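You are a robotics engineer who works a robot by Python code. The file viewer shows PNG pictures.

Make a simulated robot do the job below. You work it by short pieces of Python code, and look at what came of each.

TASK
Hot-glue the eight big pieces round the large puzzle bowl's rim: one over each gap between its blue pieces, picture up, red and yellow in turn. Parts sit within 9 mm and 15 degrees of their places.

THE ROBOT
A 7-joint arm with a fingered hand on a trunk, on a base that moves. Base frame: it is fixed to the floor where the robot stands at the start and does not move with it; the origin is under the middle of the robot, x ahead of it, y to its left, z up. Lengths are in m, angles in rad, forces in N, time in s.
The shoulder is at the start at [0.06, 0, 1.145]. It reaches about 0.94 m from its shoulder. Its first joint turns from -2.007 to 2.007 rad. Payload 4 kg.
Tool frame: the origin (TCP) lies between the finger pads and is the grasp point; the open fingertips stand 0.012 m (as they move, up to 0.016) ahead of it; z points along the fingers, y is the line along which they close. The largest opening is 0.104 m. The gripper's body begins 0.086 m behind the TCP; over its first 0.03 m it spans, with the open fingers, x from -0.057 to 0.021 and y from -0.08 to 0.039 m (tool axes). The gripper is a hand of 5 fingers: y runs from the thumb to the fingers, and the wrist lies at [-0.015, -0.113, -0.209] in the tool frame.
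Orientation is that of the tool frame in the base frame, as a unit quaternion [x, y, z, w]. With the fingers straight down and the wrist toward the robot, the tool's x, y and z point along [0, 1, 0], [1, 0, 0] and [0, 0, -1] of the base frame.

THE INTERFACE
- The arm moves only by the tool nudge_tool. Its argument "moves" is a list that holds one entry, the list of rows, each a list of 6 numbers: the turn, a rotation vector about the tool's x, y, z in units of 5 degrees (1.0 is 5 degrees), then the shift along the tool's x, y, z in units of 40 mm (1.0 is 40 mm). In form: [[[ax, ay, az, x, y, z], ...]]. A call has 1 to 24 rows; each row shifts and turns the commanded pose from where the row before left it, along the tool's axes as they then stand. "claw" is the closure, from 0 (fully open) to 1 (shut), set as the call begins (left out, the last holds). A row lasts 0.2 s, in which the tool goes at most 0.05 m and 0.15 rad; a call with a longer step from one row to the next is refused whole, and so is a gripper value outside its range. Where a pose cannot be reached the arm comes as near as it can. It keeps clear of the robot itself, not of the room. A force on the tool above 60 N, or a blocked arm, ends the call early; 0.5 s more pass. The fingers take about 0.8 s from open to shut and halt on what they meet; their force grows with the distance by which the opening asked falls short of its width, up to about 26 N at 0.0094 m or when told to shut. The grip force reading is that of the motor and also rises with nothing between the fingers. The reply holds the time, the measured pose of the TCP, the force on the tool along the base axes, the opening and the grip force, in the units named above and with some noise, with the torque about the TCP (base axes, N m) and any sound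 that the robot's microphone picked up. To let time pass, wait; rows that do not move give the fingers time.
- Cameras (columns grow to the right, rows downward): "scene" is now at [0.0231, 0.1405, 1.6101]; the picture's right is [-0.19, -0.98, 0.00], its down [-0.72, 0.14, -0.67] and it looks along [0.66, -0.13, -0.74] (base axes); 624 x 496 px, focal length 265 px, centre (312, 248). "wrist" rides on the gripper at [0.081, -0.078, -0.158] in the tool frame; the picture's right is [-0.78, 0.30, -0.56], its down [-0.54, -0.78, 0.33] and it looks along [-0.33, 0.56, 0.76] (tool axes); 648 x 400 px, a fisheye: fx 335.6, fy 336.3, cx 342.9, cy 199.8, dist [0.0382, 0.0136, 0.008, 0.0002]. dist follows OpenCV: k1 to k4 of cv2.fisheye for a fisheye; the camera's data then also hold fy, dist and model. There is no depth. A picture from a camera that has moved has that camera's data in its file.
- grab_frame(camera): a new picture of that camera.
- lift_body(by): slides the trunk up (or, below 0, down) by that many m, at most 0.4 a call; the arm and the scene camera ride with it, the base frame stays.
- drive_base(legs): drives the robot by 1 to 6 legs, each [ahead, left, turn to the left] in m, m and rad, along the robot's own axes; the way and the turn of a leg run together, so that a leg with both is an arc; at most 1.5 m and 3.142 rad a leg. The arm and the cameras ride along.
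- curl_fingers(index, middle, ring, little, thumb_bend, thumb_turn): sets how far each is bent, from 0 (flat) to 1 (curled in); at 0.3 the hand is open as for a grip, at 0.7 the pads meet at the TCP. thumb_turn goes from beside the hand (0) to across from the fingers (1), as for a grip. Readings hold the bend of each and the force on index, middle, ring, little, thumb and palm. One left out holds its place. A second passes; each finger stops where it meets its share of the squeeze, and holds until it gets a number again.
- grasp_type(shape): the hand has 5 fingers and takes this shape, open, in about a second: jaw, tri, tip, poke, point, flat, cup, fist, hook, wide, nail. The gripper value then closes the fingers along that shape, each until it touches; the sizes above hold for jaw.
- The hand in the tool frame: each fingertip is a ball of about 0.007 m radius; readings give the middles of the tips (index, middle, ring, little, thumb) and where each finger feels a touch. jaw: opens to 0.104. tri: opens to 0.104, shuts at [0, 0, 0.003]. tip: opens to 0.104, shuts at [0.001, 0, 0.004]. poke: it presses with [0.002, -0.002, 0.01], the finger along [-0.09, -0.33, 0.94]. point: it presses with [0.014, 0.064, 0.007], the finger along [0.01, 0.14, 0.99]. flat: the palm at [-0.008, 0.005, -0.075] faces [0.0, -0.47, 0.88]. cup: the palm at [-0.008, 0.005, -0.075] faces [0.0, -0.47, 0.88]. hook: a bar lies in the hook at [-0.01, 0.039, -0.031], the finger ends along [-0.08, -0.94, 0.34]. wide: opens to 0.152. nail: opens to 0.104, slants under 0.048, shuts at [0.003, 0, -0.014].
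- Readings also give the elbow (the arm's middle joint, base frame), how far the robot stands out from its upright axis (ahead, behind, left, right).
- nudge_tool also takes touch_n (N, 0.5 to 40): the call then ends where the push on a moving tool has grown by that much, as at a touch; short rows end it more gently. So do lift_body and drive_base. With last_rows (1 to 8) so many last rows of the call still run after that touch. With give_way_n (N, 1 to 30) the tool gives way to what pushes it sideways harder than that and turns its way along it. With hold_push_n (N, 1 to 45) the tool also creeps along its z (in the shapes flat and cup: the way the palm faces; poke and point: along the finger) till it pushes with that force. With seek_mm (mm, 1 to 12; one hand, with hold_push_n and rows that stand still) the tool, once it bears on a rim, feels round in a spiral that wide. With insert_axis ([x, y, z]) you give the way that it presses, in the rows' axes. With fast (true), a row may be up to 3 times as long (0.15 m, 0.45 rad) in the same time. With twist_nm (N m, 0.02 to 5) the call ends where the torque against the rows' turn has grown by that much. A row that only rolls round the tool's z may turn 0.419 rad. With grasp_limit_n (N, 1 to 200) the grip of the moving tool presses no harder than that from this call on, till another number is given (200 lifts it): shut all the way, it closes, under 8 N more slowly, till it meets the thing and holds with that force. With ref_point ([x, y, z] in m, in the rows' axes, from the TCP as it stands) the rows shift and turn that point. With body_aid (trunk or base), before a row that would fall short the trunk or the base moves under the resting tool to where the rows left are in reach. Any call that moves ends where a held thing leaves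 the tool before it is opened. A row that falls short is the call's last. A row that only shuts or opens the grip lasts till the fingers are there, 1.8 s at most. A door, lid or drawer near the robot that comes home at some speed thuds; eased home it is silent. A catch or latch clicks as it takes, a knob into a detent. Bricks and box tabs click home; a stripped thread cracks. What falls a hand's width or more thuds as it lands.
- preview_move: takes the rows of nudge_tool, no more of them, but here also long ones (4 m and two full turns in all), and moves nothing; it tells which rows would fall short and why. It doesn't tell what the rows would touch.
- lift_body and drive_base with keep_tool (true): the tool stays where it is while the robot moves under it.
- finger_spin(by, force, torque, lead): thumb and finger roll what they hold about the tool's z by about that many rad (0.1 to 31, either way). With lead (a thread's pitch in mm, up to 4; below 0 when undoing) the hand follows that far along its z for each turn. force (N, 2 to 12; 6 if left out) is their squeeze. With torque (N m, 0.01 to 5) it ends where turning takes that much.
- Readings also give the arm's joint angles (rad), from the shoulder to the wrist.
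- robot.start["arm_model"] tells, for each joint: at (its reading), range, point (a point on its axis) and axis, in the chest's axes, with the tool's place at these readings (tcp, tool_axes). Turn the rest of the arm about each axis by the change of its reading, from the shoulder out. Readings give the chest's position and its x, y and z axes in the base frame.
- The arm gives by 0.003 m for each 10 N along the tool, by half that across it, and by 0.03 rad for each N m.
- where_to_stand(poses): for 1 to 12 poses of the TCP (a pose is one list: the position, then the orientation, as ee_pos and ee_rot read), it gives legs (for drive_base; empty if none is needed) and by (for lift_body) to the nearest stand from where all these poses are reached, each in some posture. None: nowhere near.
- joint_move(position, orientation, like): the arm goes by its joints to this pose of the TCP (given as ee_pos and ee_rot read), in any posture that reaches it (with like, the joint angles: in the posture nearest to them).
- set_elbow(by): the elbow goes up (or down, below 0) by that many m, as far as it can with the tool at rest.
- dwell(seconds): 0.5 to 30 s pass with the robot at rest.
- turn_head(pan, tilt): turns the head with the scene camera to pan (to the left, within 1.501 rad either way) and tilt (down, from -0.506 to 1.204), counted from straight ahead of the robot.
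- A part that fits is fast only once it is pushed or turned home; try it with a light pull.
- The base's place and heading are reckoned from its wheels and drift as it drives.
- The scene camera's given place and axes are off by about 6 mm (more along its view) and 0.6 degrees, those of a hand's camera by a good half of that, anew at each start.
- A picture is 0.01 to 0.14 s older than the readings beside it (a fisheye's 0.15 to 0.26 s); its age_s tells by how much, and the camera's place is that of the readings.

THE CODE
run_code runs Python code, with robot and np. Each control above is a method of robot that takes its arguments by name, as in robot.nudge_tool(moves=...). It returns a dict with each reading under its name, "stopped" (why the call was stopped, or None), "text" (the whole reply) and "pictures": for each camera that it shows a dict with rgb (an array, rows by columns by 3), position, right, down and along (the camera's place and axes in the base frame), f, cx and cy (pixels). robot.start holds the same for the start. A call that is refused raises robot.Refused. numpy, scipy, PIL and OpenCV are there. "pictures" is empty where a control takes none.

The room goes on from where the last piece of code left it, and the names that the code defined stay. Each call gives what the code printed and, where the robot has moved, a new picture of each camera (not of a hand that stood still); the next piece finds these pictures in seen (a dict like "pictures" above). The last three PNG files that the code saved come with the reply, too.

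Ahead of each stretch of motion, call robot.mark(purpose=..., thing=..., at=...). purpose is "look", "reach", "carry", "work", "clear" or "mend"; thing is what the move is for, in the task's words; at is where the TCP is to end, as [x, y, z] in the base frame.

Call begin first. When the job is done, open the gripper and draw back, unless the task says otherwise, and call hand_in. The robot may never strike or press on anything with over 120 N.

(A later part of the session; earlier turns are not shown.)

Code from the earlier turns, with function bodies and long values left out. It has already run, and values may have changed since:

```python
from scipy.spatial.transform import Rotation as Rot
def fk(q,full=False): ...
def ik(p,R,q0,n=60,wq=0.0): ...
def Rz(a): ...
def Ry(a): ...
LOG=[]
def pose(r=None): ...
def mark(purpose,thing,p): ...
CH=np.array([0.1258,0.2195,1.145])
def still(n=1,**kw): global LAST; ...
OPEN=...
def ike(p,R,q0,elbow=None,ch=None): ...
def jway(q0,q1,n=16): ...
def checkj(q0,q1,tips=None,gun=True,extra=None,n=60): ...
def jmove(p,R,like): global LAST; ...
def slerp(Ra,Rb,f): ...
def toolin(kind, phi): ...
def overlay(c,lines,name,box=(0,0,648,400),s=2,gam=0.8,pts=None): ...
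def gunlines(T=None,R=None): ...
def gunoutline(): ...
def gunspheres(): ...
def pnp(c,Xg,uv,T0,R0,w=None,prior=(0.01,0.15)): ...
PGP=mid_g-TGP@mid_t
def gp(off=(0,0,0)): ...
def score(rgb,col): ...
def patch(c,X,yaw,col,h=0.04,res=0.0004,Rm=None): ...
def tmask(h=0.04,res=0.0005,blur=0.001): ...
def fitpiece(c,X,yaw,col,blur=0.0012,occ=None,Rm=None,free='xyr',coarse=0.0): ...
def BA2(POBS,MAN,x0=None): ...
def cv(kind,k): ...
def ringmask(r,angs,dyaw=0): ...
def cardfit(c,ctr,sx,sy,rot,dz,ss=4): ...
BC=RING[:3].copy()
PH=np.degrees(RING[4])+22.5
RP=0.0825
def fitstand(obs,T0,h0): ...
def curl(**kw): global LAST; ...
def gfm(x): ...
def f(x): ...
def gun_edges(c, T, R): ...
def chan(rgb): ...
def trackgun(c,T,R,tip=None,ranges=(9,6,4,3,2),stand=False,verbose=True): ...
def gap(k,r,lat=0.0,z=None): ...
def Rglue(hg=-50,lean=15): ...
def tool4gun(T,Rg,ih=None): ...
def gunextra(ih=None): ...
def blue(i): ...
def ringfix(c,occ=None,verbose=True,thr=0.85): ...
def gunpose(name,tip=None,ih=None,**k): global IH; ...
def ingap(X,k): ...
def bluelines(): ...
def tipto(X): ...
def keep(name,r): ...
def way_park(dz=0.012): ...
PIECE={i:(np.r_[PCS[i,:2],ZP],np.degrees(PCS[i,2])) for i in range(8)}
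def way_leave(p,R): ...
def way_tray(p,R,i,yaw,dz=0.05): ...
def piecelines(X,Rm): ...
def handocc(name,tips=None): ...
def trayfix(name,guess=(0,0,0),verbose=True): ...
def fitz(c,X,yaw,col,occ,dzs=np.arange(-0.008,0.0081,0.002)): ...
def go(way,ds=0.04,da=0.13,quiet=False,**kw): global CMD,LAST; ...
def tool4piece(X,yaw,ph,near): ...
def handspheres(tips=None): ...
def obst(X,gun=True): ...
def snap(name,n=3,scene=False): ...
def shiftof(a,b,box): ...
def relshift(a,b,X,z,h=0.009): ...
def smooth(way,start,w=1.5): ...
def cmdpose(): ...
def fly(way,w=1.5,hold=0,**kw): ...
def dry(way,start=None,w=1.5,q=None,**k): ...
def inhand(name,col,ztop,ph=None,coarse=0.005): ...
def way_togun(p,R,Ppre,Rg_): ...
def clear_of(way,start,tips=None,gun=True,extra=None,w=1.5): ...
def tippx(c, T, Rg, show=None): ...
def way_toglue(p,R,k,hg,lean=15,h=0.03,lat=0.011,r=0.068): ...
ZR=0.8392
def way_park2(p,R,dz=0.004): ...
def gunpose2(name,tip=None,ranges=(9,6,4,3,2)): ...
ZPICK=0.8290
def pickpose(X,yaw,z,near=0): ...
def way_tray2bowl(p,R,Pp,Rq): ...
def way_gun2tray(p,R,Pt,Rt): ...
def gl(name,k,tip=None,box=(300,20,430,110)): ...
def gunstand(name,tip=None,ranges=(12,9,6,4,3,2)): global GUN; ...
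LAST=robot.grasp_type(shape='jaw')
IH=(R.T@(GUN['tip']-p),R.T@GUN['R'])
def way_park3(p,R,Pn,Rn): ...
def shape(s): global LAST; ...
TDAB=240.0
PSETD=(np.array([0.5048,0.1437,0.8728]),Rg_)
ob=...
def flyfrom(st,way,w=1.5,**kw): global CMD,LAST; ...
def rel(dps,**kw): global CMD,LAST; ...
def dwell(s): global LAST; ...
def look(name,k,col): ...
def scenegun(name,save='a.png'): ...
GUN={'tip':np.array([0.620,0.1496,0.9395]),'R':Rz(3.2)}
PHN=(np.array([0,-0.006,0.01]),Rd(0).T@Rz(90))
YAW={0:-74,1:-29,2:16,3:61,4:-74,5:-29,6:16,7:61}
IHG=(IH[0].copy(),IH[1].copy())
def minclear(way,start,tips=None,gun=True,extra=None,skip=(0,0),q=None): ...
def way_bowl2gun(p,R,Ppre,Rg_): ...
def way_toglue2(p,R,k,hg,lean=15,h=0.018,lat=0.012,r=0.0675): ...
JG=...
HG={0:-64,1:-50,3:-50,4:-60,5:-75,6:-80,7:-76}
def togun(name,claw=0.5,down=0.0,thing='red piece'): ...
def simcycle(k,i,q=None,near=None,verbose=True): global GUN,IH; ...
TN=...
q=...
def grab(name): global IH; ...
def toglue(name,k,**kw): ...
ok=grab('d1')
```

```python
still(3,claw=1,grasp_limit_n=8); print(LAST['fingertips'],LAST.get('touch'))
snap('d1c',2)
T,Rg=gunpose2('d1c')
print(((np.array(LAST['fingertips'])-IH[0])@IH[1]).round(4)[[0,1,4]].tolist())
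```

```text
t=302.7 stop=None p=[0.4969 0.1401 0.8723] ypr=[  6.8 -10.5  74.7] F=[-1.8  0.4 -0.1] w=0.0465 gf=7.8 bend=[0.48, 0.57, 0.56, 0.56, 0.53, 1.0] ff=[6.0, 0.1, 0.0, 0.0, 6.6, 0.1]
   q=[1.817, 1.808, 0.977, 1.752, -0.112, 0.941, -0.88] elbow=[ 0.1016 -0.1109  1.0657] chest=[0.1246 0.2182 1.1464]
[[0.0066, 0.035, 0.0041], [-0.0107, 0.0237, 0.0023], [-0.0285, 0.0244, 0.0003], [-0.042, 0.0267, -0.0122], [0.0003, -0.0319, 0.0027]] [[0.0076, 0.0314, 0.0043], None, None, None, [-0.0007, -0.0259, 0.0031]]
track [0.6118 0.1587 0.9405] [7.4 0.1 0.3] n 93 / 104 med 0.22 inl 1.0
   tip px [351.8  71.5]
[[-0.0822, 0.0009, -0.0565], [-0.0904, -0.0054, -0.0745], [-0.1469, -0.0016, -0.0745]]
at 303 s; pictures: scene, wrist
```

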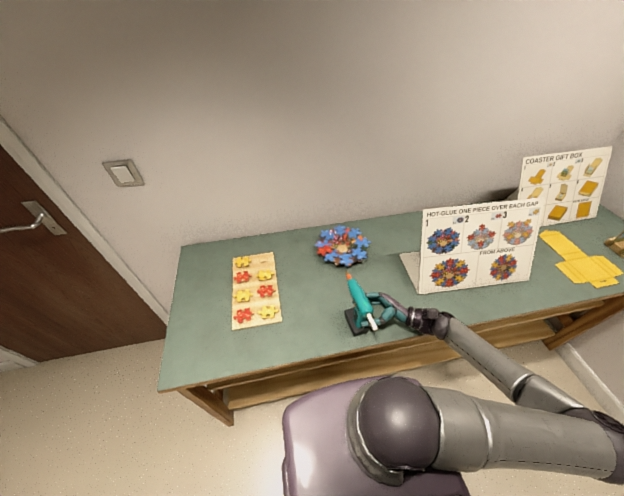

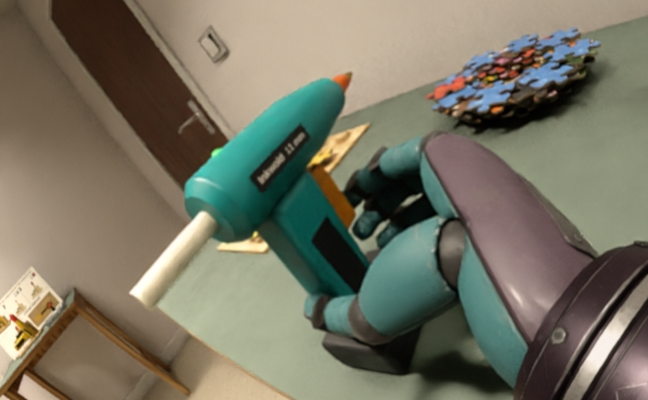

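```python
still(1,claw=0.42,grasp_limit_n=7); print(LAST['fingertips'],LAST.get('touch'))
still(1,claw=0.61,grasp_limit_n=7); print(LAST['fingertips'],LAST.get('touch'))
snap('d1d',2)
T,Rg=gunpose2('d1d')
print(((np.array(LAST['fingertips'])-IH[0])@IH[1]).round(4)[[0,1,4]].tolist())
```

```text
t=303.8 stop=None p=[0.4972 0.1399 0.8725] ypr=[  6.7 -10.6  74.8] F=[ 0.6  0.8 -0.2] w=0.0612 gf=0.1 bend=[0.46, 0.47, 0.47, 0.47, 0.47, 1.0] ff=[0.3, 0.0, 0.1, 0.1, 0.0, 0.0]
   q=[1.817, 1.81, 0.977, 1.751, -0.112, 0.942, -0.881] elbow=[ 0.102  -0.1102  1.0613] chest=[0.1247 0.2182 1.1464]
[[0.006, 0.0385, 0.0034], [-0.0113, 0.0369, 0.0027], [-0.029, 0.0376, 0.0], [-0.0429, 0.0389, -0.0119], [-0.0008, -0.0394, 0.0035]] [[0.0067, 0.0322, 0.004], None, None, None, None]
t=304.9 stop=None p=[0.4968 0.1401 0.8723] ypr=[  6.8 -10.5  74.7] F=[-1.6  0.3  0.2] w=0.0502 gf=7.3 bend=[0.48, 0.54, 0.54, 0.55, 0.51, 1.0] ff=[4.7, 0.0, 0.0, 0.0, 5.5, 0.0]
   q=[1.817, 1.808, 0.977, 1.752, -0.112, 0.941, -0.88] elbow=[ 0.1038 -0.1116  1.0629] chest=[0.1245 0.2181 1.1464]
[[0.0053, 0.0363, 0.0034], [-0.0109, 0.0291, 0.0029], [-0.0279, 0.028, 0.0002], [-0.0418, 0.0306, -0.0137], [-0.0004, -0.0334, 0.0035]] [[0.0069, 0.0303, 0.0036], None, None, None, [-0.0005, -0.0273, 0.0031]]
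track [0.6114 0.1549 0.9411] [ 6.  -0.1  0.6] n 95 / 104 med 0.26 inl 0.98
   tip px [351.9  71.7]
[[-0.0804, 0.0011, -0.0576], [-0.0846, -0.0039, -0.0741], [-0.1479, -0.0015, -0.0755]]
at 305 s; pictures: scene, wrist
```

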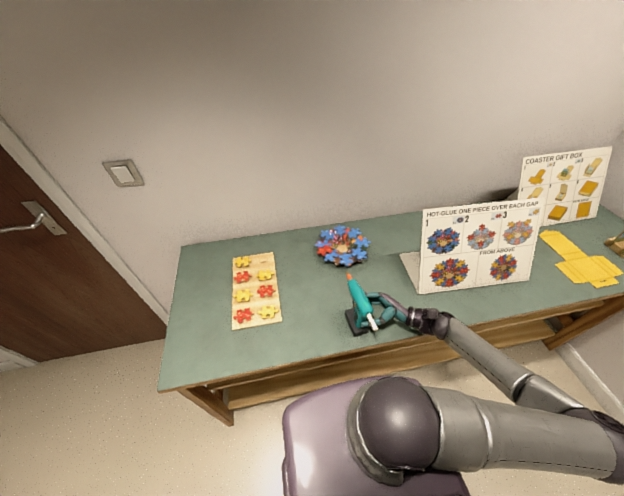

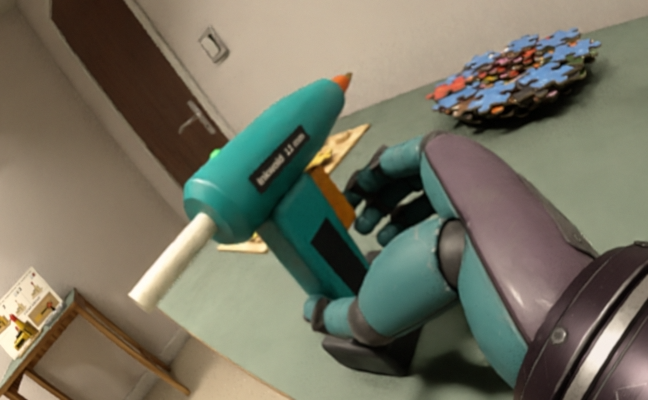

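```python
print([ (r['clock'],r['fingertips'],r.get('touch')) for r in LOG if r.get('clock') in (295.2,298.8)])
GUN={'tip':np.r_[T[:2],0.9395],'R':Rz(6.0)}
Pg_,Rg_=gp((0.002,-0.006,0.003))
p,R=cmdpose()
mark('mend','glue gun',Pg_)
go([(p+(Pg_-p)*0.05,R),(p+(Pg_-p)*0.1,R),(Pg_,Rg_,0.004)],claw=0,grasp_limit_n=200)
snap('d1e',2); gunstand('d1e',ranges=(6,4,3,2)); print('offset',GUN['R'].T@(pose()[0]-GUN['tip'])-PGP)
still(6,claw=1,grasp_limit_n=8); print(LAST['fingertips'],LAST.get('touch'))
snap('d1f',2); p,R=pose(); IH=(R.T@(GUN['tip']-p),R.T@GUN['R'])
T,Rg=gunpose2('d1f')
print(((np.array(LAST['fingertips'])-IH[0])@IH[1]).round(4)[[0,1,4]].tolist())
```

```text
[(295.2, [[0.0059, 0.0521, 0.0057], [-0.0107, 0.0543, 0.0044], [-0.0281, 0.055, 0.0002], [-0.0426, 0.0532, -0.0171], [0.0002, -0.0553, 0.0025]], None), (298.8, [[0.0053, 0.0459, 0.0065], [-0.0112, 0.0192, 0.0037], [-0.0283, 0.0272, 0.0], [-0.0432, 0.0427, -0.012], [0.0004, -0.0229, 0.002]], [[0.0073, 0.04, -0.0021], [-0.0097, 0.0161, 0.004], None, None, [-0.0014, -0.018, 0.0019]])]
t=307.4 stop=None p=[0.489  0.1383 0.8726] ypr=[  8.7 -10.7  74.7] F=[ 0.3 -0.6  0.5] w=0.1031 gf=0.0 bend=[0.31, 0.3, 0.3, 0.3, 0.3, 0.97] ff=[0.0, 0.1, 0.0, 0.0, 0.1, 0.1]
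   q=[1.813, 1.799, 0.974, 1.738, -0.115, 0.986, -0.883] elbow=[ 0.1027 -0.1094  1.0696] chest=[0.1246 0.2182 1.1464]
   err mm [0.6 1.6 0.1] deg [-0.01 -0.06 -0.15]
track [0.6102 0.1558 0.9404] [6.3 0.  0. ] n 96 / 104 med 0.26 inl 0.97
offset [ 0.0038 -0.0049  0.0031]
t=311.1 stop=None p=[0.489  0.1382 0.8727] ypr=[  8.8 -10.6  75. ] F=[-0.9  0.1 -0.4] w=0.0409 gf=7.9 bend=[0.42, 0.61, 0.57, 0.57, 0.57, 1.0] ff=[4.5, 2.3, 0.0, 0.0, 7.1, 0.0]
   q=[1.813, 1.798, 0.972, 1.74, -0.115, 0.986, -0.881] elbow=[ 0.1027 -0.1094  1.0696] chest=[0.1246 0.2181 1.1464]
[[0.0052, 0.0431, 0.0039], [-0.0109, 0.0188, 0.0038], [-0.0266, 0.0239, -0.0003], [-0.0437, 0.0272, -0.0117], [-0.0002, -0.0245, 0.0023]] [[0.0072, 0.0374, 0.004], [-0.0089, 0.0136, 0.0041], None, None, [-0.0014, -0.0205, 0.0033]]
track [0.6103 0.1546 0.9407] [ 6.1 -0.1  0.4] n 95 / 104 med 0.28 inl 0.99
   tip px [358.3  67.8]
[[-0.081, 0.0015, -0.056], [-0.1019, -0.004, -0.0756], [-0.1464, -0.0047, -0.0729]]
at 311 s; pictures: scene, wrist
```

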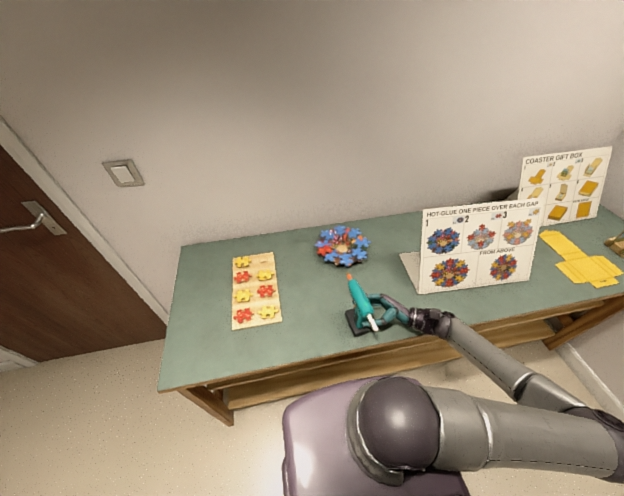

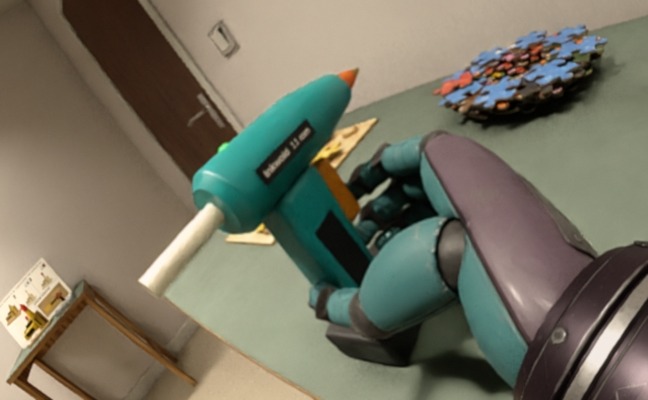

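```python
def grab(name):
    global IH
    Pg_,Rg_=gp((0.0035,-0.0065,0.003))
    mark('reach','glue gun',Pg_)
    fly([(gp((0.005,-0.035,0.01))[0],Rg_,0.02),(Pg_,Rg_,0.012)],claw=0)
    if LAST['stopped'] or max(LAST['finger forces'])>0.6: print('TOUCHED'); return False
    still(6,claw=1,grasp_limit_n=8); print(LAST['fingertips'],LAST.get('touch'))
    snap(name,3); p,R=pose(); IH=(R.T@(GUN['tip']-p),R.T@GUN['R']); T,Rg=gunpose2(name)
    Fg=((np.array(LAST['fingertips'])-IH[0])@IH[1]); print('fingers on gun',Fg.round(4)[[0,1,4]].tolist())
    f=LAST['finger forces']
    return abs(Fg[0,1])<0.0045 and -0.059<Fg[0,2]<-0.045 and Fg[1,0]<-0.097 and f[0]>3.6 and 1.2<f[1]<f[0] and f[4]>4.5
toglue('d2',0)
```

```text
rows 20 {'table': (28, 3), 'bowl': (36, 17)} ik 0.0002 dq [0.4 0.2 0.1 0.2 0.4 0.4 0.5] q [1.11 1.48 1.13 1.64 0.89 0.09 0.45]
t=316.7 stop=None p=[0.8165 0.175  0.974 ] ypr=[ -5.2  69.5 134.8] F=[ 1.1  1.2 -3.3] w=0.0386 gf=14.5 bend=[0.43, 0.6, 0.58, 0.57, 0.58, 1.0] ff=[6.8, 7.7, 0.1, 0.2, 11.0, 0.0]
   q=[1.117, 1.489, 1.129, 1.646, 0.876, 0.098, 0.449] elbow=[ 0.337  -0.0929  1.1774] chest=[0.1271 0.2176 1.1461]
   err mm [0.7 0.7 0.1] deg [-0.07  0.03  0.09]
   rows 20  took 5.6
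[[0.006, 0.0424, 0.0037], [-0.0115, 0.0203, 0.0037], [-0.0265, 0.0232, 0.0], [-0.0437, 0.0272, -0.0117], [-0.0001, -0.0232, 0.0033]] [[0.0048, 0.0368, 0.0038], [-0.0092, 0.0143, 0.0039], None, None, [-0.0012, -0.0183, 0.0028]]
track [0.8843 0.1262 0.8593] [13.3 75.8 72.3] n 89 / 104 med 0.26 inl 0.97
   tip px [349.9  65.6]
tip in gap [0.0716 0.007  0.0211]
fingers on gun [[-0.0832, 0.0009, -0.0557], [-0.1026, -0.0032, -0.0758], [-0.1473, -0.004, -0.0704]]
ring offsets [[0.0, 0.9, 1.1, -0.5, 0.9], [1.0, 1.1, 2.1, -1.3, 0.9], [4.0, 0.5, 3.4, -0.5, 0.9]]
at 317 s; pictures: scene, wrist, a.png, b.png
```

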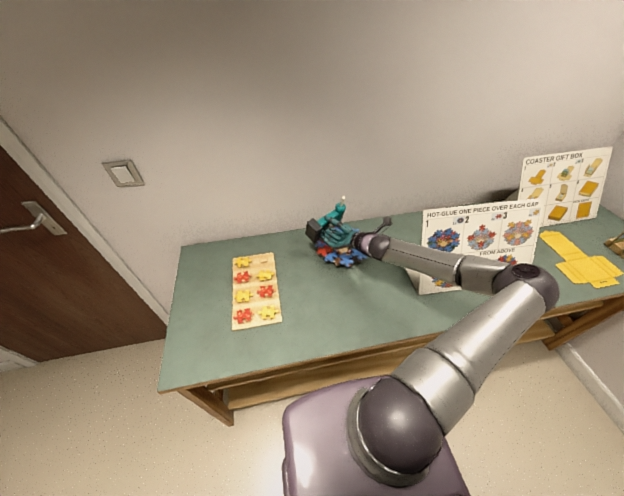

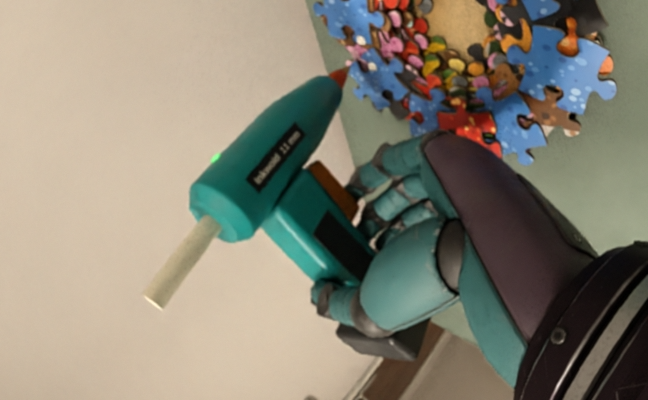

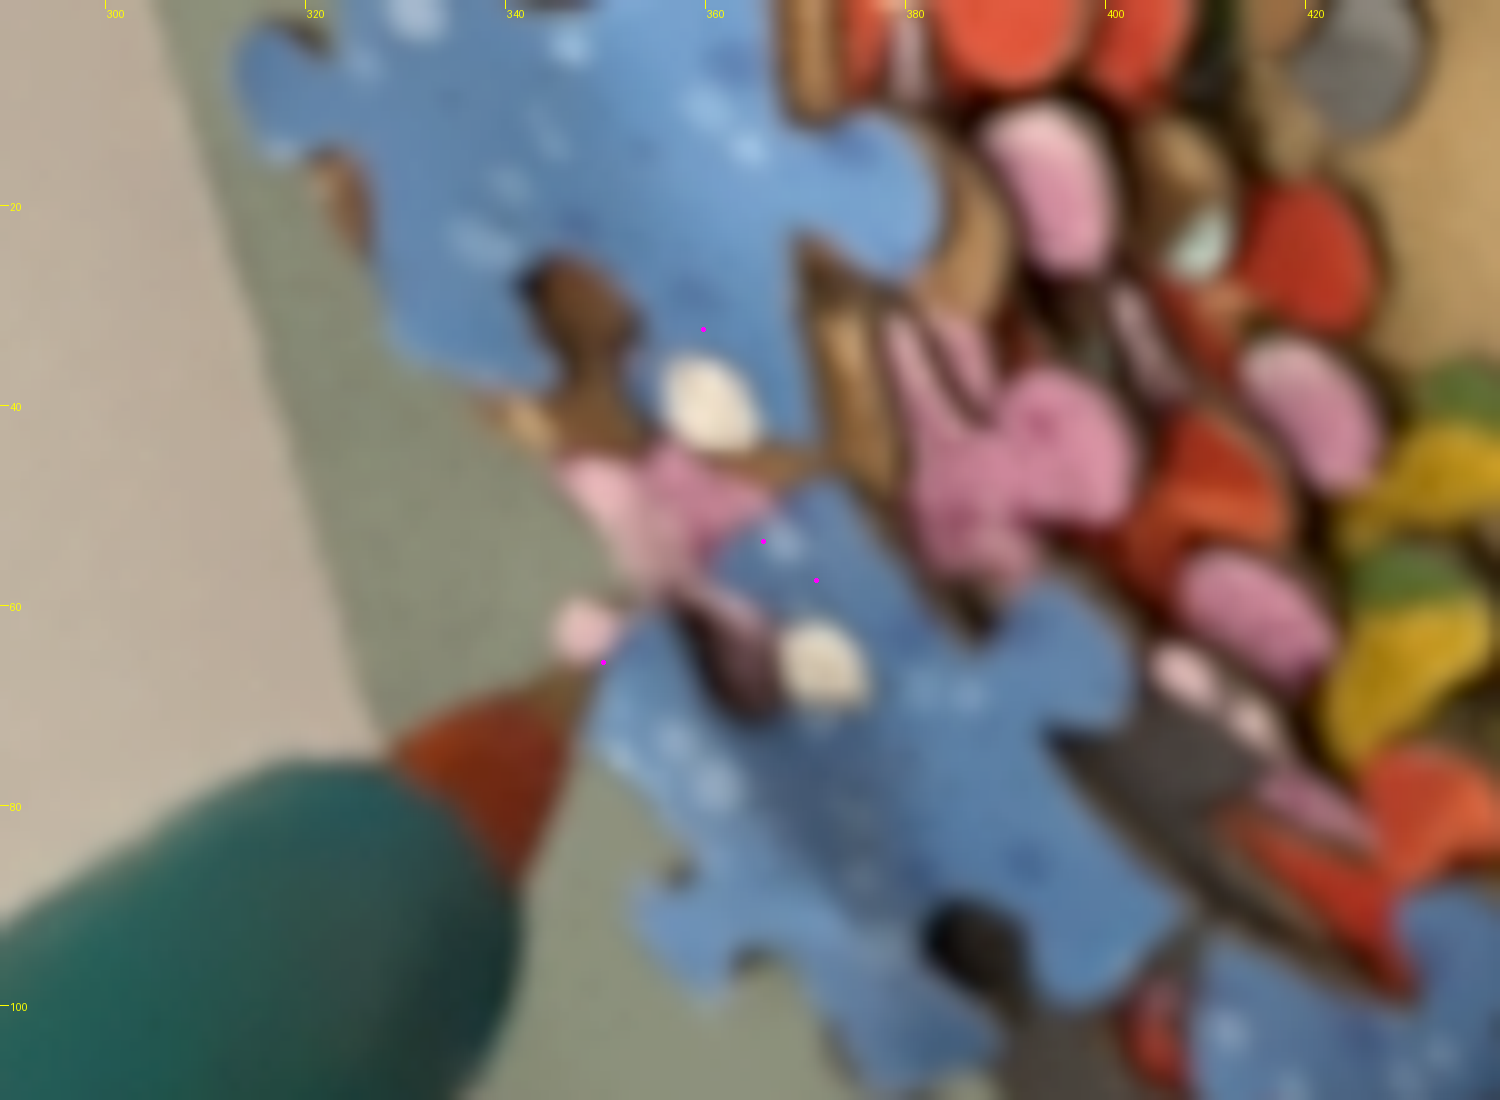

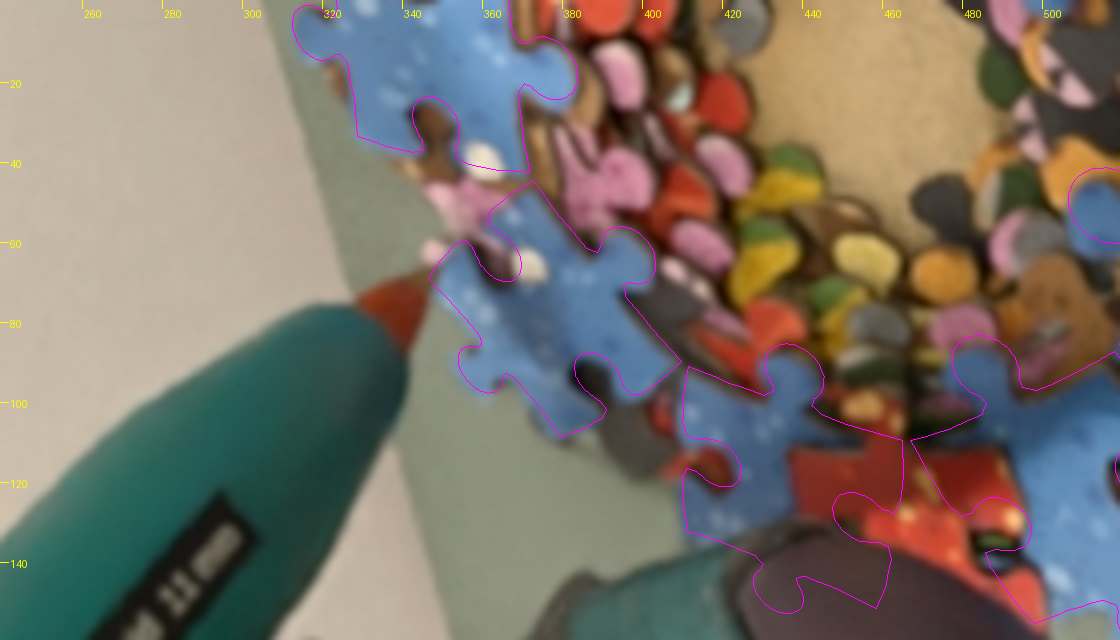

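```python
BC=BC+np.array([0.0006,0.002,0]); PH-=0.7
def bead(name,k,r=0.067,a=0.0115,b=-0.011,hold=5):
    global TDAB
    P1,R1=tipto(gap(k,r,a,ZR+0.009)); P2,_=tipto(gap(k,r,b,ZR+0.009))
    mark('work','glue',P2)
    fly([(P1,R1,0.006)])
    p,R=cmdpose()
    go([(p+(P1-p)*f+[0,0,-0.0003*f],R1) for f in np.arange(1,hold+1)/hold]+[(P2,R1,0.0052)],claw=1,grasp_limit_n=200)
    TDAB=LAST['clock']-0.5
    gl(name,k,box=(300,10,430,100))
bead('d3',0,r=0.0662,a=0.011,b=-0.014)
```

```text
t=318.0 stop=None p=[0.8096 0.1767 0.9625] ypr=[ -5.1  69.5 134.7] F=[-0.2  0.6 -3.9] w=0.0386 gf=14.5 bend=[0.43, 0.6, 0.58, 0.57, 0.58, 1.0] ff=[6.9, 7.6, 0.0, 0.0, 10.8, 0.0]
   q=[1.133, 1.534, 1.138, 1.653, 0.859, 0.079, 0.421] elbow=[ 0.3289 -0.0958  1.1621] chest=[0.1271 0.2176 1.1461]
   err mm [-0.8 -0.2  0.3] deg [-0.03 -0.01  0.13]
   rows 4  took 1.3
t=320.6 stop=None p=[0.8169 0.1534 0.9621] ypr=[ -5.1  69.5 134.7] F=[-0.1 -0.5 -3.8] w=0.0361 gf=26.0 bend=[0.45, 0.59, 0.59, 0.58, 0.59, 1.0] ff=[11.4, 13.3, 0.0, 0.1, 21.0, 0.1]
   q=[1.114, 1.473, 1.072, 1.597, 0.869, 0.176, 0.469] elbow=[ 0.3375 -0.0945  1.1835] chest=[0.1271 0.2176 1.1461]
   err mm [-0.2  0.6 -0.1] deg [-0.03 -0.01  0.13]
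[[0.0054, 0.0397, 0.0039], [-0.011, 0.0211, 0.0037], [-0.0271, 0.0224, 0.0004], [-0.0428, 0.0246, -0.012], [0.0003, -0.0205, 0.003]] [[0.0059, 0.0365, 0.0038], [-0.01, 0.0163, 0.0036], None, None, [-0.0005, -0.0166, 0.0031]]
track [0.8871 0.1078 0.8448] [17.2 75.6 76.7] n 89 / 104 med 0.26 inl 0.97
   tip px [352.   65.8]
tip in gap [ 0.0683 -0.0124  0.0066]
fingers on gun [[-0.088, 0.0, -0.0566], [-0.1039, -0.004, -0.0752], [-0.1467, -0.0048, -0.0703]]
at 321 s; pictures: scene, wrist, a.png
```

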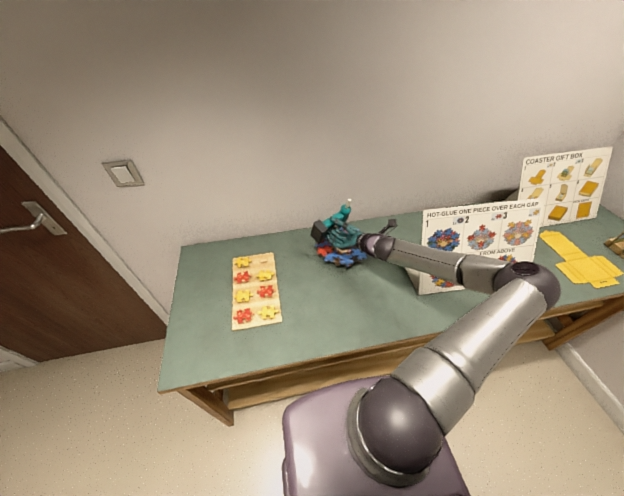

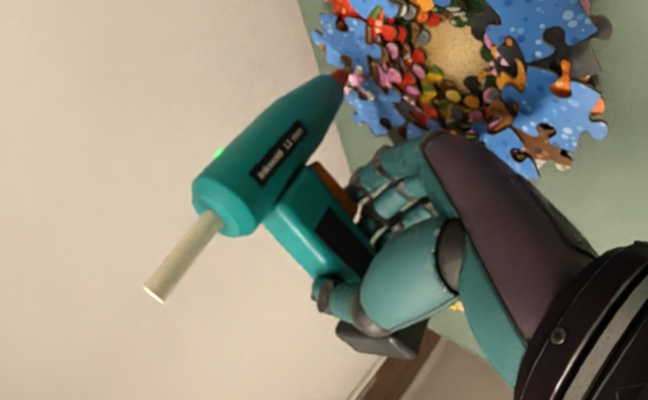

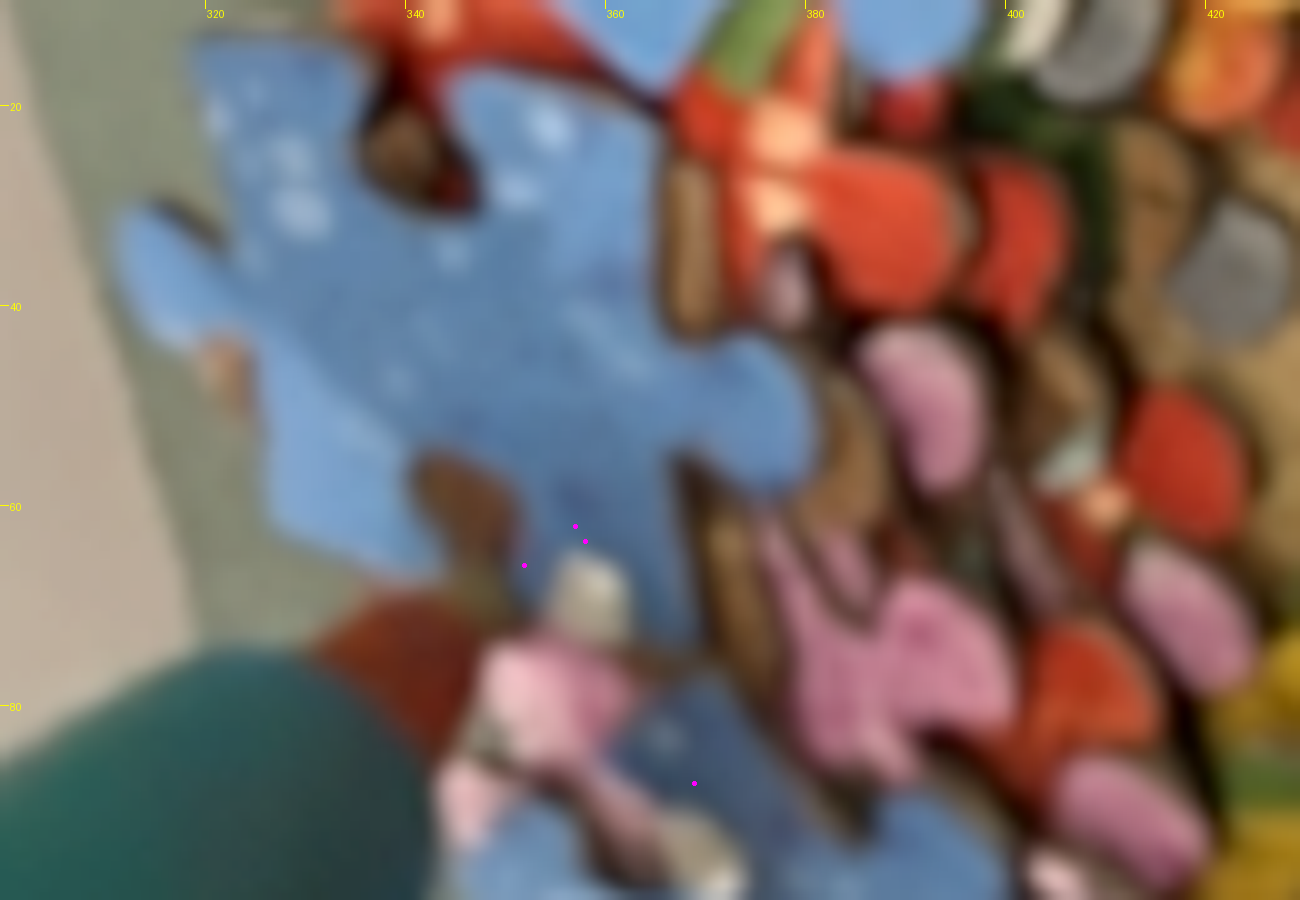

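```python
curl(middle=0.8)
T,Rg=gl('d4',0,box=(300,10,430,100))
```

```text
t=321.6 stop=None p=[0.8193 0.1531 0.9619] ypr=[ -5.2  69.5 134.8] F=[-0.2  0.  -2.4] w=0.0454 gf=19.9 bend=[0.45, 0.56, 0.59, 0.58, 0.61, 1.0] ff=[13.1, 8.1, 0.5, 0.0, 18.1, 0.0]
   q=[1.114, 1.471, 1.07, 1.597, 0.869, 0.176, 0.471] elbow=[ 0.337  -0.0947  1.1858] chest=[0.1271 0.2176 1.1461]
   tips [[0.0057, 0.0402, 0.0037], [-0.0117, 0.0228, 0.0064], [-0.0277, 0.0221, -0.0002], [-0.0428, 0.0246, -0.012], [-0.0012, -0.0198, 0.0024]] touch [[0.0071, 0.0358, 0.0038], [-0.0113, 0.0176, 0.0073], [-0.0259, 0.0165, 0.0006], None, [-0.0024, -0.0151, 0.0025]]
[[0.0057, 0.0402, 0.0037], [-0.0117, 0.0228, 0.0064], [-0.0277, 0.0221, -0.0002], [-0.0428, 0.0246, -0.012], [-0.0012, -0.0198, 0.0024]] [[0.0071, 0.0358, 0.0038], [-0.0113, 0.0176, 0.0073], [-0.0259, 0.0165, 0.0006], None, [-0.0024, -0.0151, 0.0025]]
track [0.8885 0.1039 0.8493] [ 9.6 72.8 72.6] n 88 / 104 med 0.26 inl 0.97
   tip px [346.6  61.8]
tip in gap [ 0.0686 -0.0165  0.0111]
fingers on gun [[-0.0879, -0.0005, -0.0568], [-0.1035, -0.0023, -0.076], [-0.1469, -0.0045, -0.0691]]
at 322 s; pictures: scene, wrist, a.png
```

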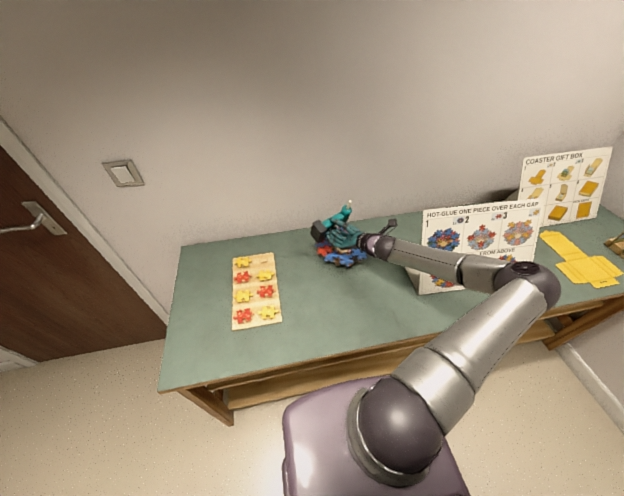

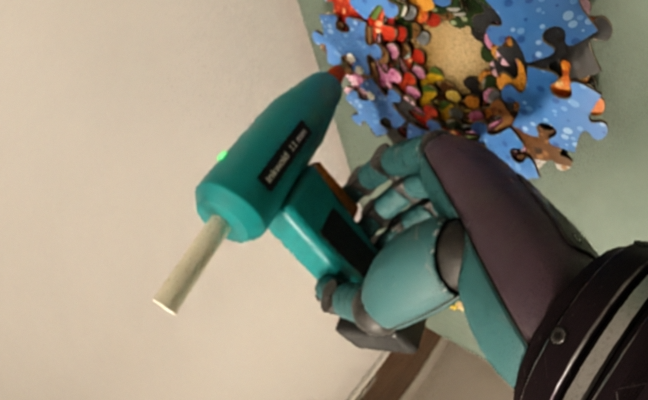

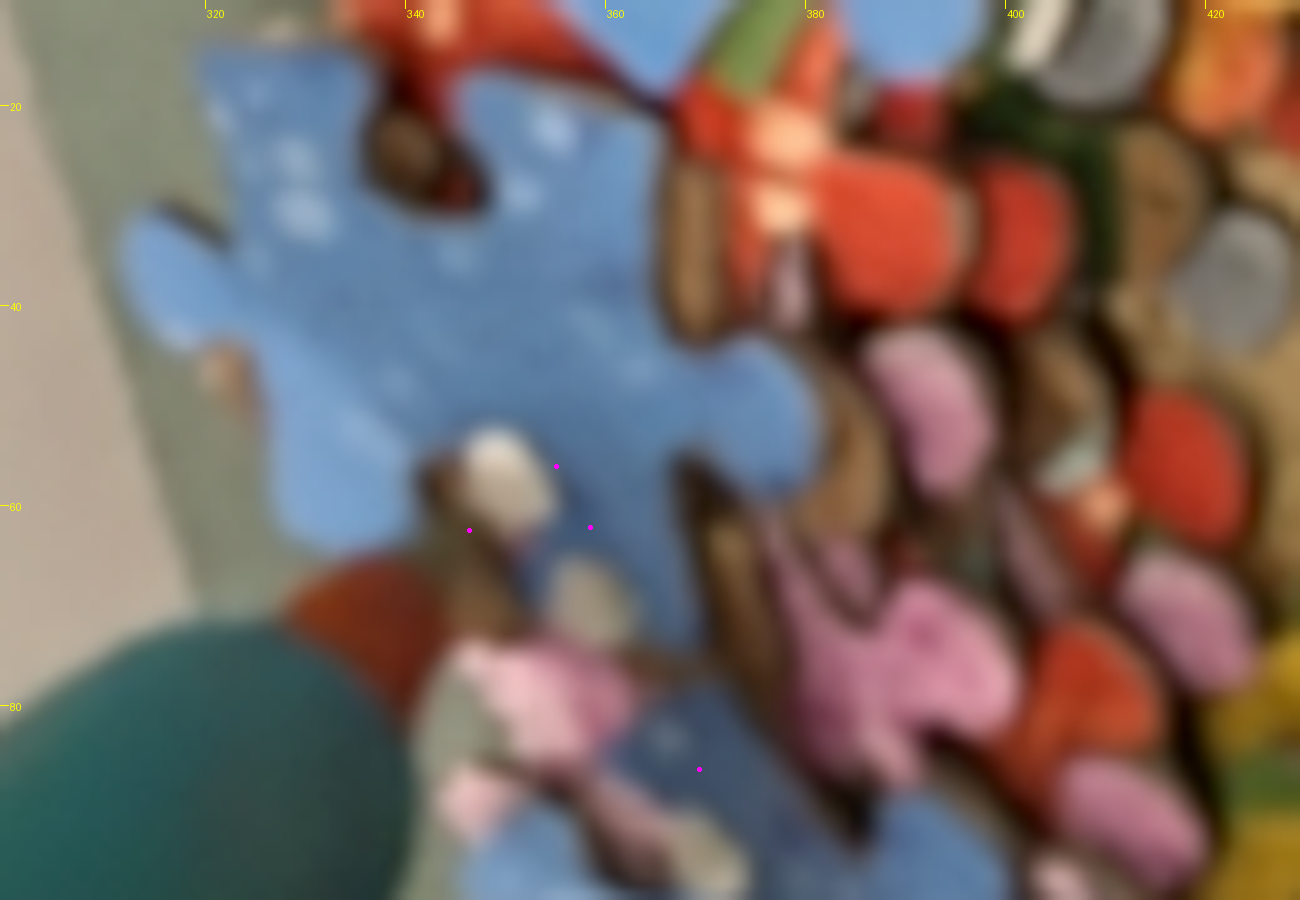

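```python
P1,R1=tipto(gap(0,0.0645,-0.010,ZR+0.009)); P2,_=tipto(gap(0,0.065,0.010,ZR+0.009))
mark('work','glue',P2)
go([(P1,R1,0.008),(P2,R1,0.0055)])
TDAB=LAST['clock']-0.6
T,Rg=gl('d5',0,box=(300,10,430,100))
```

```text
t=323.1 stop=None p=[0.8048 0.1774 0.9629] ypr=[ -5.2  69.5 134.8] F=[-0.1  0.2 -3.5] w=0.045 gf=20.2 bend=[0.45, 0.56, 0.59, 0.58, 0.61, 1.0] ff=[13.4, 8.0, 0.5, 0.0, 18.4, 0.0]
   q=[1.145, 1.539, 1.148, 1.674, 0.857, 0.065, 0.414] elbow=[ 0.33   -0.0991  1.1587] chest=[0.127  0.2177 1.1461]
   err mm [-2.1 -0.5  0.5] deg [0. 0. 0.]
[[0.0057, 0.0402, 0.0037], [-0.0117, 0.0228, 0.0064], [-0.0277, 0.0221, -0.0002], [-0.0428, 0.0246, -0.012], [-0.001, -0.0204, 0.0023]] [[0.0065, 0.0361, 0.0042], [-0.0114, 0.0182, 0.007], [-0.0264, 0.016, -0.0007], None, [-0.0019, -0.0152, 0.0027]]
track [0.878  0.1274 0.8483] [11.5 73.  74.8] n 89 / 104 med 0.26 inl 0.93
   tip px [348.1  62.4]
tip in gap [0.0648 0.009  0.01  ]
fingers on gun [[-0.0887, -0.0008, -0.057], [-0.104, -0.0028, -0.0763], [-0.1482, -0.005, -0.0697]]
at 323 s; pictures: scene, wrist, a.png
```

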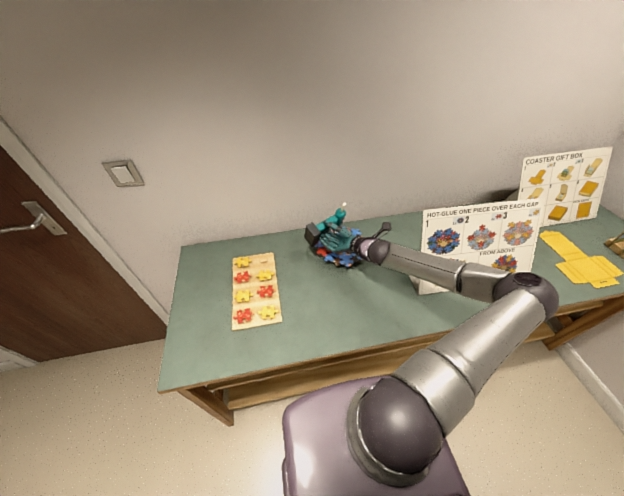

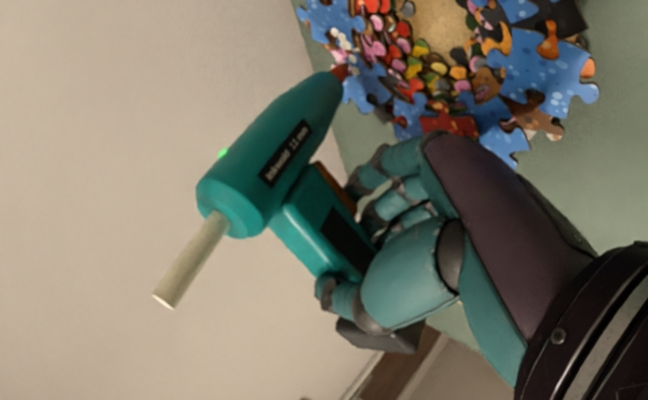

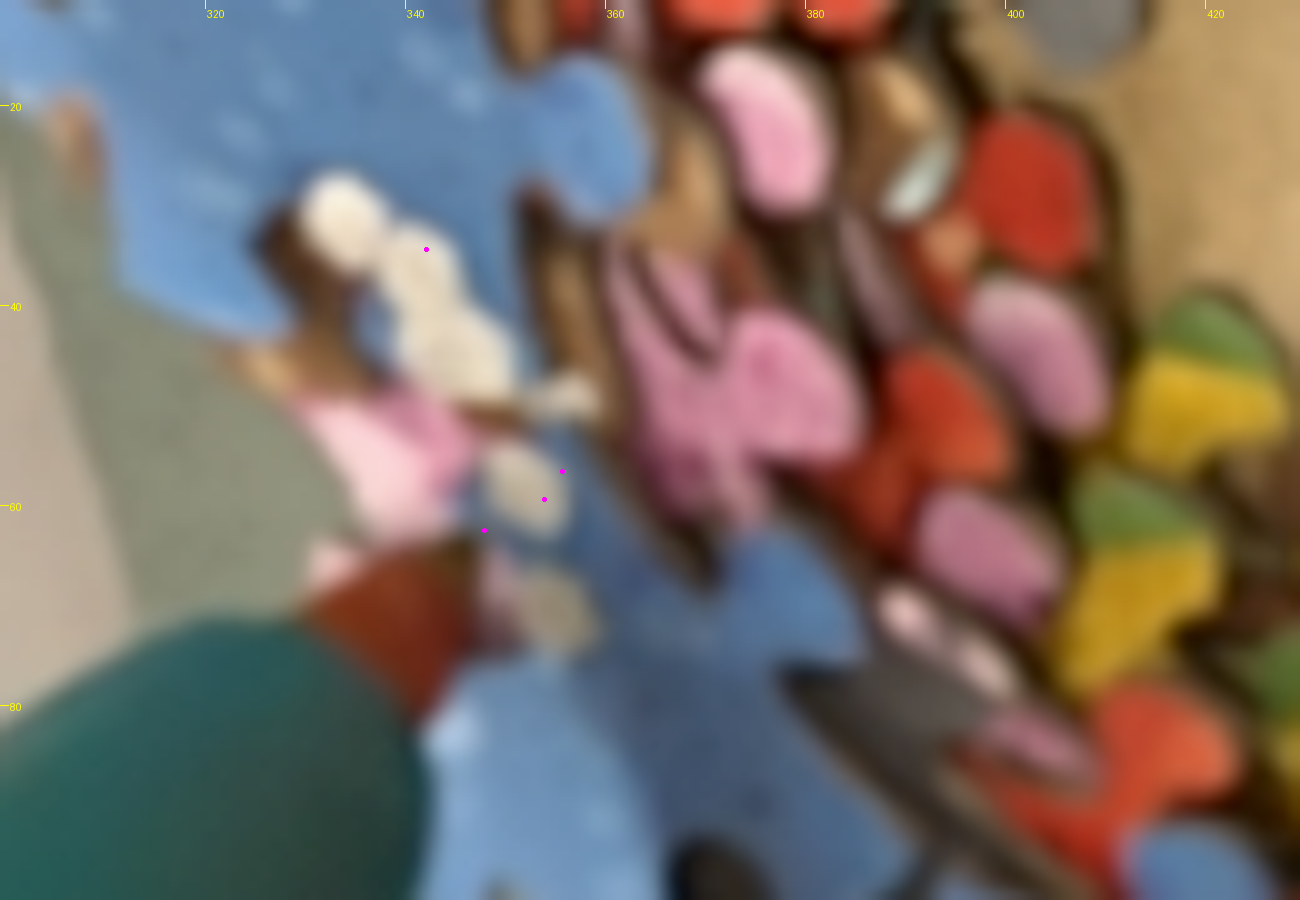

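```python
def park_and_fetch(name,i,thing,relax=None,near=0,dyaw=0):
    global GUN,ob
    Rpk=Rz(1.5)@Ry(0.8); Th=np.array([0.503,0.149,0.8695+0.001])-Rpk@[-0.1245,0,-0.07]
    Pn,Rn=tool4gun(Th,Rpk)
    mark('carry','glue gun',Pn)
    fly(way_park3(*cmdpose(),Pn,Rn),**({} if relax is None else dict(claw=1,grasp_limit_n=relax)))
    snap(name+'a',1)
    T,Rg=gunpose2(name+'a'); e=Rot.from_matrix(Rg).as_euler('ZYX',degrees=True)
    zb=(T+np.array([[s,y,-0.1395] for s in(-0.153,-0.067) for y in(-0.024,0.024)])@Rg.T)[:,2]; print('base corners z',zb)
    if LAST['stopped'] or abs(e[1])>7 or abs(e[2])>7 or zb.min()>0.8045: print('NOT RELEASED'); return False
    GUN={'tip':np.r_[T[:2],0.9395],'R':Rz(e[0])}
    return fetch(name,i,thing,near)
def fetch(name,i,thing,near=0):
    global ob
    Pt,Rt=pickpose(*PIECE[i],0.85,near)
    mark('reach',thing,Pt)
    fly(way_gun2tray(*cmdpose(),Pt,Rt),claw=0,grasp_limit_n=200)
    if LAST['stopped']: return False
    shape('tri')
    snap(name+'b',2,scene=True)
    d,ob=trayfix(name+'b'); print('age',LAST['clock']-TDAB); return i in ob
curl(index=0.8)
snap('d6',2); T,Rg=gunpose2('d6'); Fg=((np.array(LAST['fingertips'])-IH[0])@IH[1]); print(Fg.round(4)[[0,1,4]].tolist(),ingap(T,0))
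if LAST['finger forces'][0]<10.3 and abs(Fg[0,1])<0.006 and Fg[4,2]<-0.06:
    park_and_fetch('d7',2,'red piece')
```

```text
t=324.0 stop=None p=[0.8048 0.1774 0.9629] ypr=[ -5.2  69.5 134.8] F=[-0.9  0.5 -3.8] w=0.0466 gf=18.3 bend=[0.41, 0.53, 0.58, 0.58, 0.61, 1.0] ff=[11.3, 6.9, 1.4, 0.0, 16.0, 0.0]
   q=[1.145, 1.539, 1.148, 1.674, 0.857, 0.065, 0.414] elbow=[ 0.33   -0.0991  1.1587] chest=[0.127  0.2176 1.1461]
   tips [[0.0066, 0.0441, 0.0034], [-0.0126, 0.0252, 0.0096], [-0.0278, 0.023, 0.0008], [-0.0428, 0.0246, -0.012], [-0.0009, -0.0179, 0.0023]] touch [[0.0072, 0.0391, 0.0041], [-0.0121, 0.0204, 0.0092], [-0.0257, 0.0183, -0.0002], None, [-0.0008, -0.0135, 0.0033]]
track [0.8799 0.1298 0.846 ] [14.9 72.6 78.2] n 89 / 104 med 0.26 inl 0.98
   tip px [348.5  63.2]
[[-0.087, -0.0017, -0.0557], [-0.1033, -0.0006, -0.078], [-0.1476, -0.0052, -0.0703]] [0.0672 0.0107 0.0078]
at 324 s; pictures: scene, wrist
```

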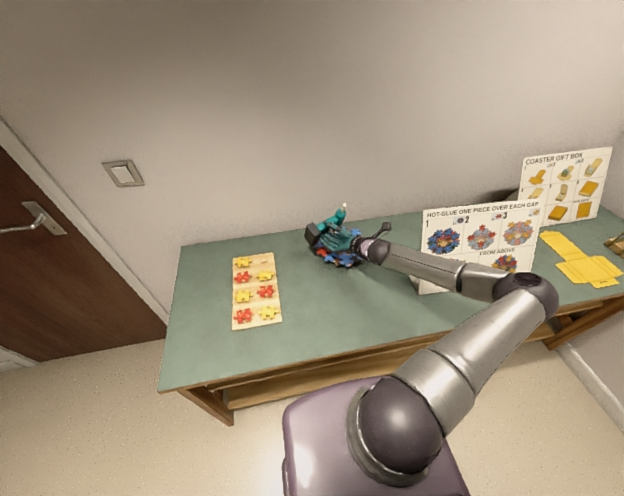

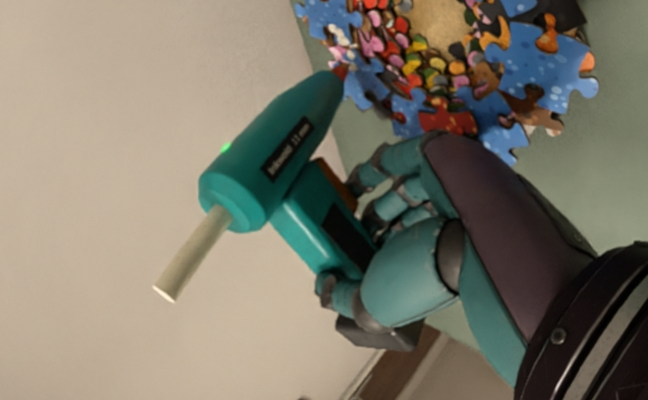

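```python
curl(index=0.36)
snap('d6',2); T,Rg=gunpose2('d6'); Fg=((np.array(LAST['fingertips'])-IH[0])@IH[1]); print(Fg.round(4)[[0,1,4]].tolist(),ingap(T,0))
def way_park3(p,R,Pn,Rn):
    return [(p+[-0.002,0,0.005],R,0.008),(p+[-0.025,0,0.03],slerp(R,Rn,0.03),0.045),((p+Pn)/2+[0,0,0.06],slerp(R,Rn,0.5),0.085,0.3),(Pn+[0.012,0,0.028],slerp(R,Rn,0.96),0.085,0.3),(Pn,Rn,0.02)]
if 2<LAST['finger forces'][0]<10.3 and abs(Fg[0,1])<0.006 and Fg[4,2]<-0.06:
    park_and_fetch('d7',2,'red piece')
```

```text
t=324.9 stop=None p=[0.8048 0.1774 0.9629] ypr=[ -5.2  69.5 134.8] F=[-0.1 -0.2 -3.4] w=0.0532 gf=15.7 bend=[0.33, 0.5, 0.56, 0.58, 0.62, 1.0] ff=[6.1, 7.5, 3.4, 0.1, 14.0, 0.0]
   q=[1.145, 1.539, 1.148, 1.674, 0.857, 0.065, 0.414] elbow=[ 0.33   -0.0991  1.1587] chest=[0.1271 0.2176 1.1461]
   tips [[0.0071, 0.0529, 0.0038], [-0.0141, 0.0278, 0.0115], [-0.0279, 0.0256, 0.0012], [-0.0428, 0.0246, -0.012], [0.0012, -0.0137, 0.0007]] touch [[0.0079, 0.048, -0.0028], [-0.0129, 0.0229, 0.0111], [-0.0268, 0.0201, 0.0001], None, [0.0, -0.0087, 0.0021]]
track [0.8823 0.1373 0.8372] [27.1 71.7 90.3] n 92 / 104 med 0.28 inl 0.97
   tip px [354.9  66.2]
[[-0.0848, -0.0025, -0.0533], [-0.1052, -0.0003, -0.08], [-0.1494, -0.0063, -0.0705]] [ 0.0715  0.0174 -0.001 ]
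t=328.2 stop=None p=[0.4946 0.1422 0.8727] ypr=[  1.1 -10.   75.4] F=[-0.1 -0.9 -2.2] w=0.0533 gf=16.0 bend=[0.34, 0.51, 0.56, 0.58, 0.62, 1.0] ff=[5.7, 7.0, 3.0, 0.0, 16.0, 0.1]
   q=[1.876, 1.784, 0.935, 1.831, -0.038, 0.841, -0.932] elbow=[ 0.0819 -0.1063  1.0656] chest=[0.1255 0.2173 1.1428]
   err mm [2.6 0.9 1. ] deg [ 0.39 -0.01  0.3 ]
   rows 10 fast took 3.3
track [0.6273 0.1583 0.9408] [ 3.4  0.4 -2. ] n 91 / 104 med 0.26 inl 0.97
   tip px [347.4  70.3]
base corners z [0.8034 0.8017 0.8027 0.801 ]
t=333.0 stop=None p=[0.7522 0.4968 0.8459] ypr=[ 3.2 -0.1 -0.1] F=[-0.5  0.5 -0.8] w=0.1032 gf=0.0 bend=[0.32, 0.3, 0.3, 0.3, 0.3, 0.97] ff=[0.1, 0.0, 0.0, 0.0, 0.0, 0.1]
   q=[-0.812, 1.086, -0.45, 1.431, 0.194, 0.122, 0.457] elbow=[0.3963 0.4404 1.3117] chest=[0.1264 0.2215 1.1472]
   err mm [ 1.3 -4.2 -4.1] deg [-0.07 -0.09 -0.08]
   rows 15 fast took 4.8
t=333.9 stop=None p=[0.7518 0.4969 0.846 ] ypr=[ 3.2 -0.1 -0.1] F=[ 0.4  0.2 -0.6] w=0.1032 gf=0.1 bend=[0.31, 0.3, 0.92, 0.93, 0.3, 0.97] ff=[0.0, 0.1, 0.0, 0.0, 0.0, 0.1]
   q=[-0.813, 1.086, -0.452, 1.433, 0.194, 0.122, 0.459] elbow=[0.3982 0.4441 1.3087] chest=[0.1264 0.2215 1.1472]
{0: ([3.3, -0.9], np.float64(0.1), np.float64(0.92)), 2: ([2.3, -1.7], np.float64(0.0), np.float64(0.9))} offset [ 1.7208 -0.7672  1.6646] rms 0.53
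age 11.399999999999977
at 334 s; pictures: scene, wrist
```

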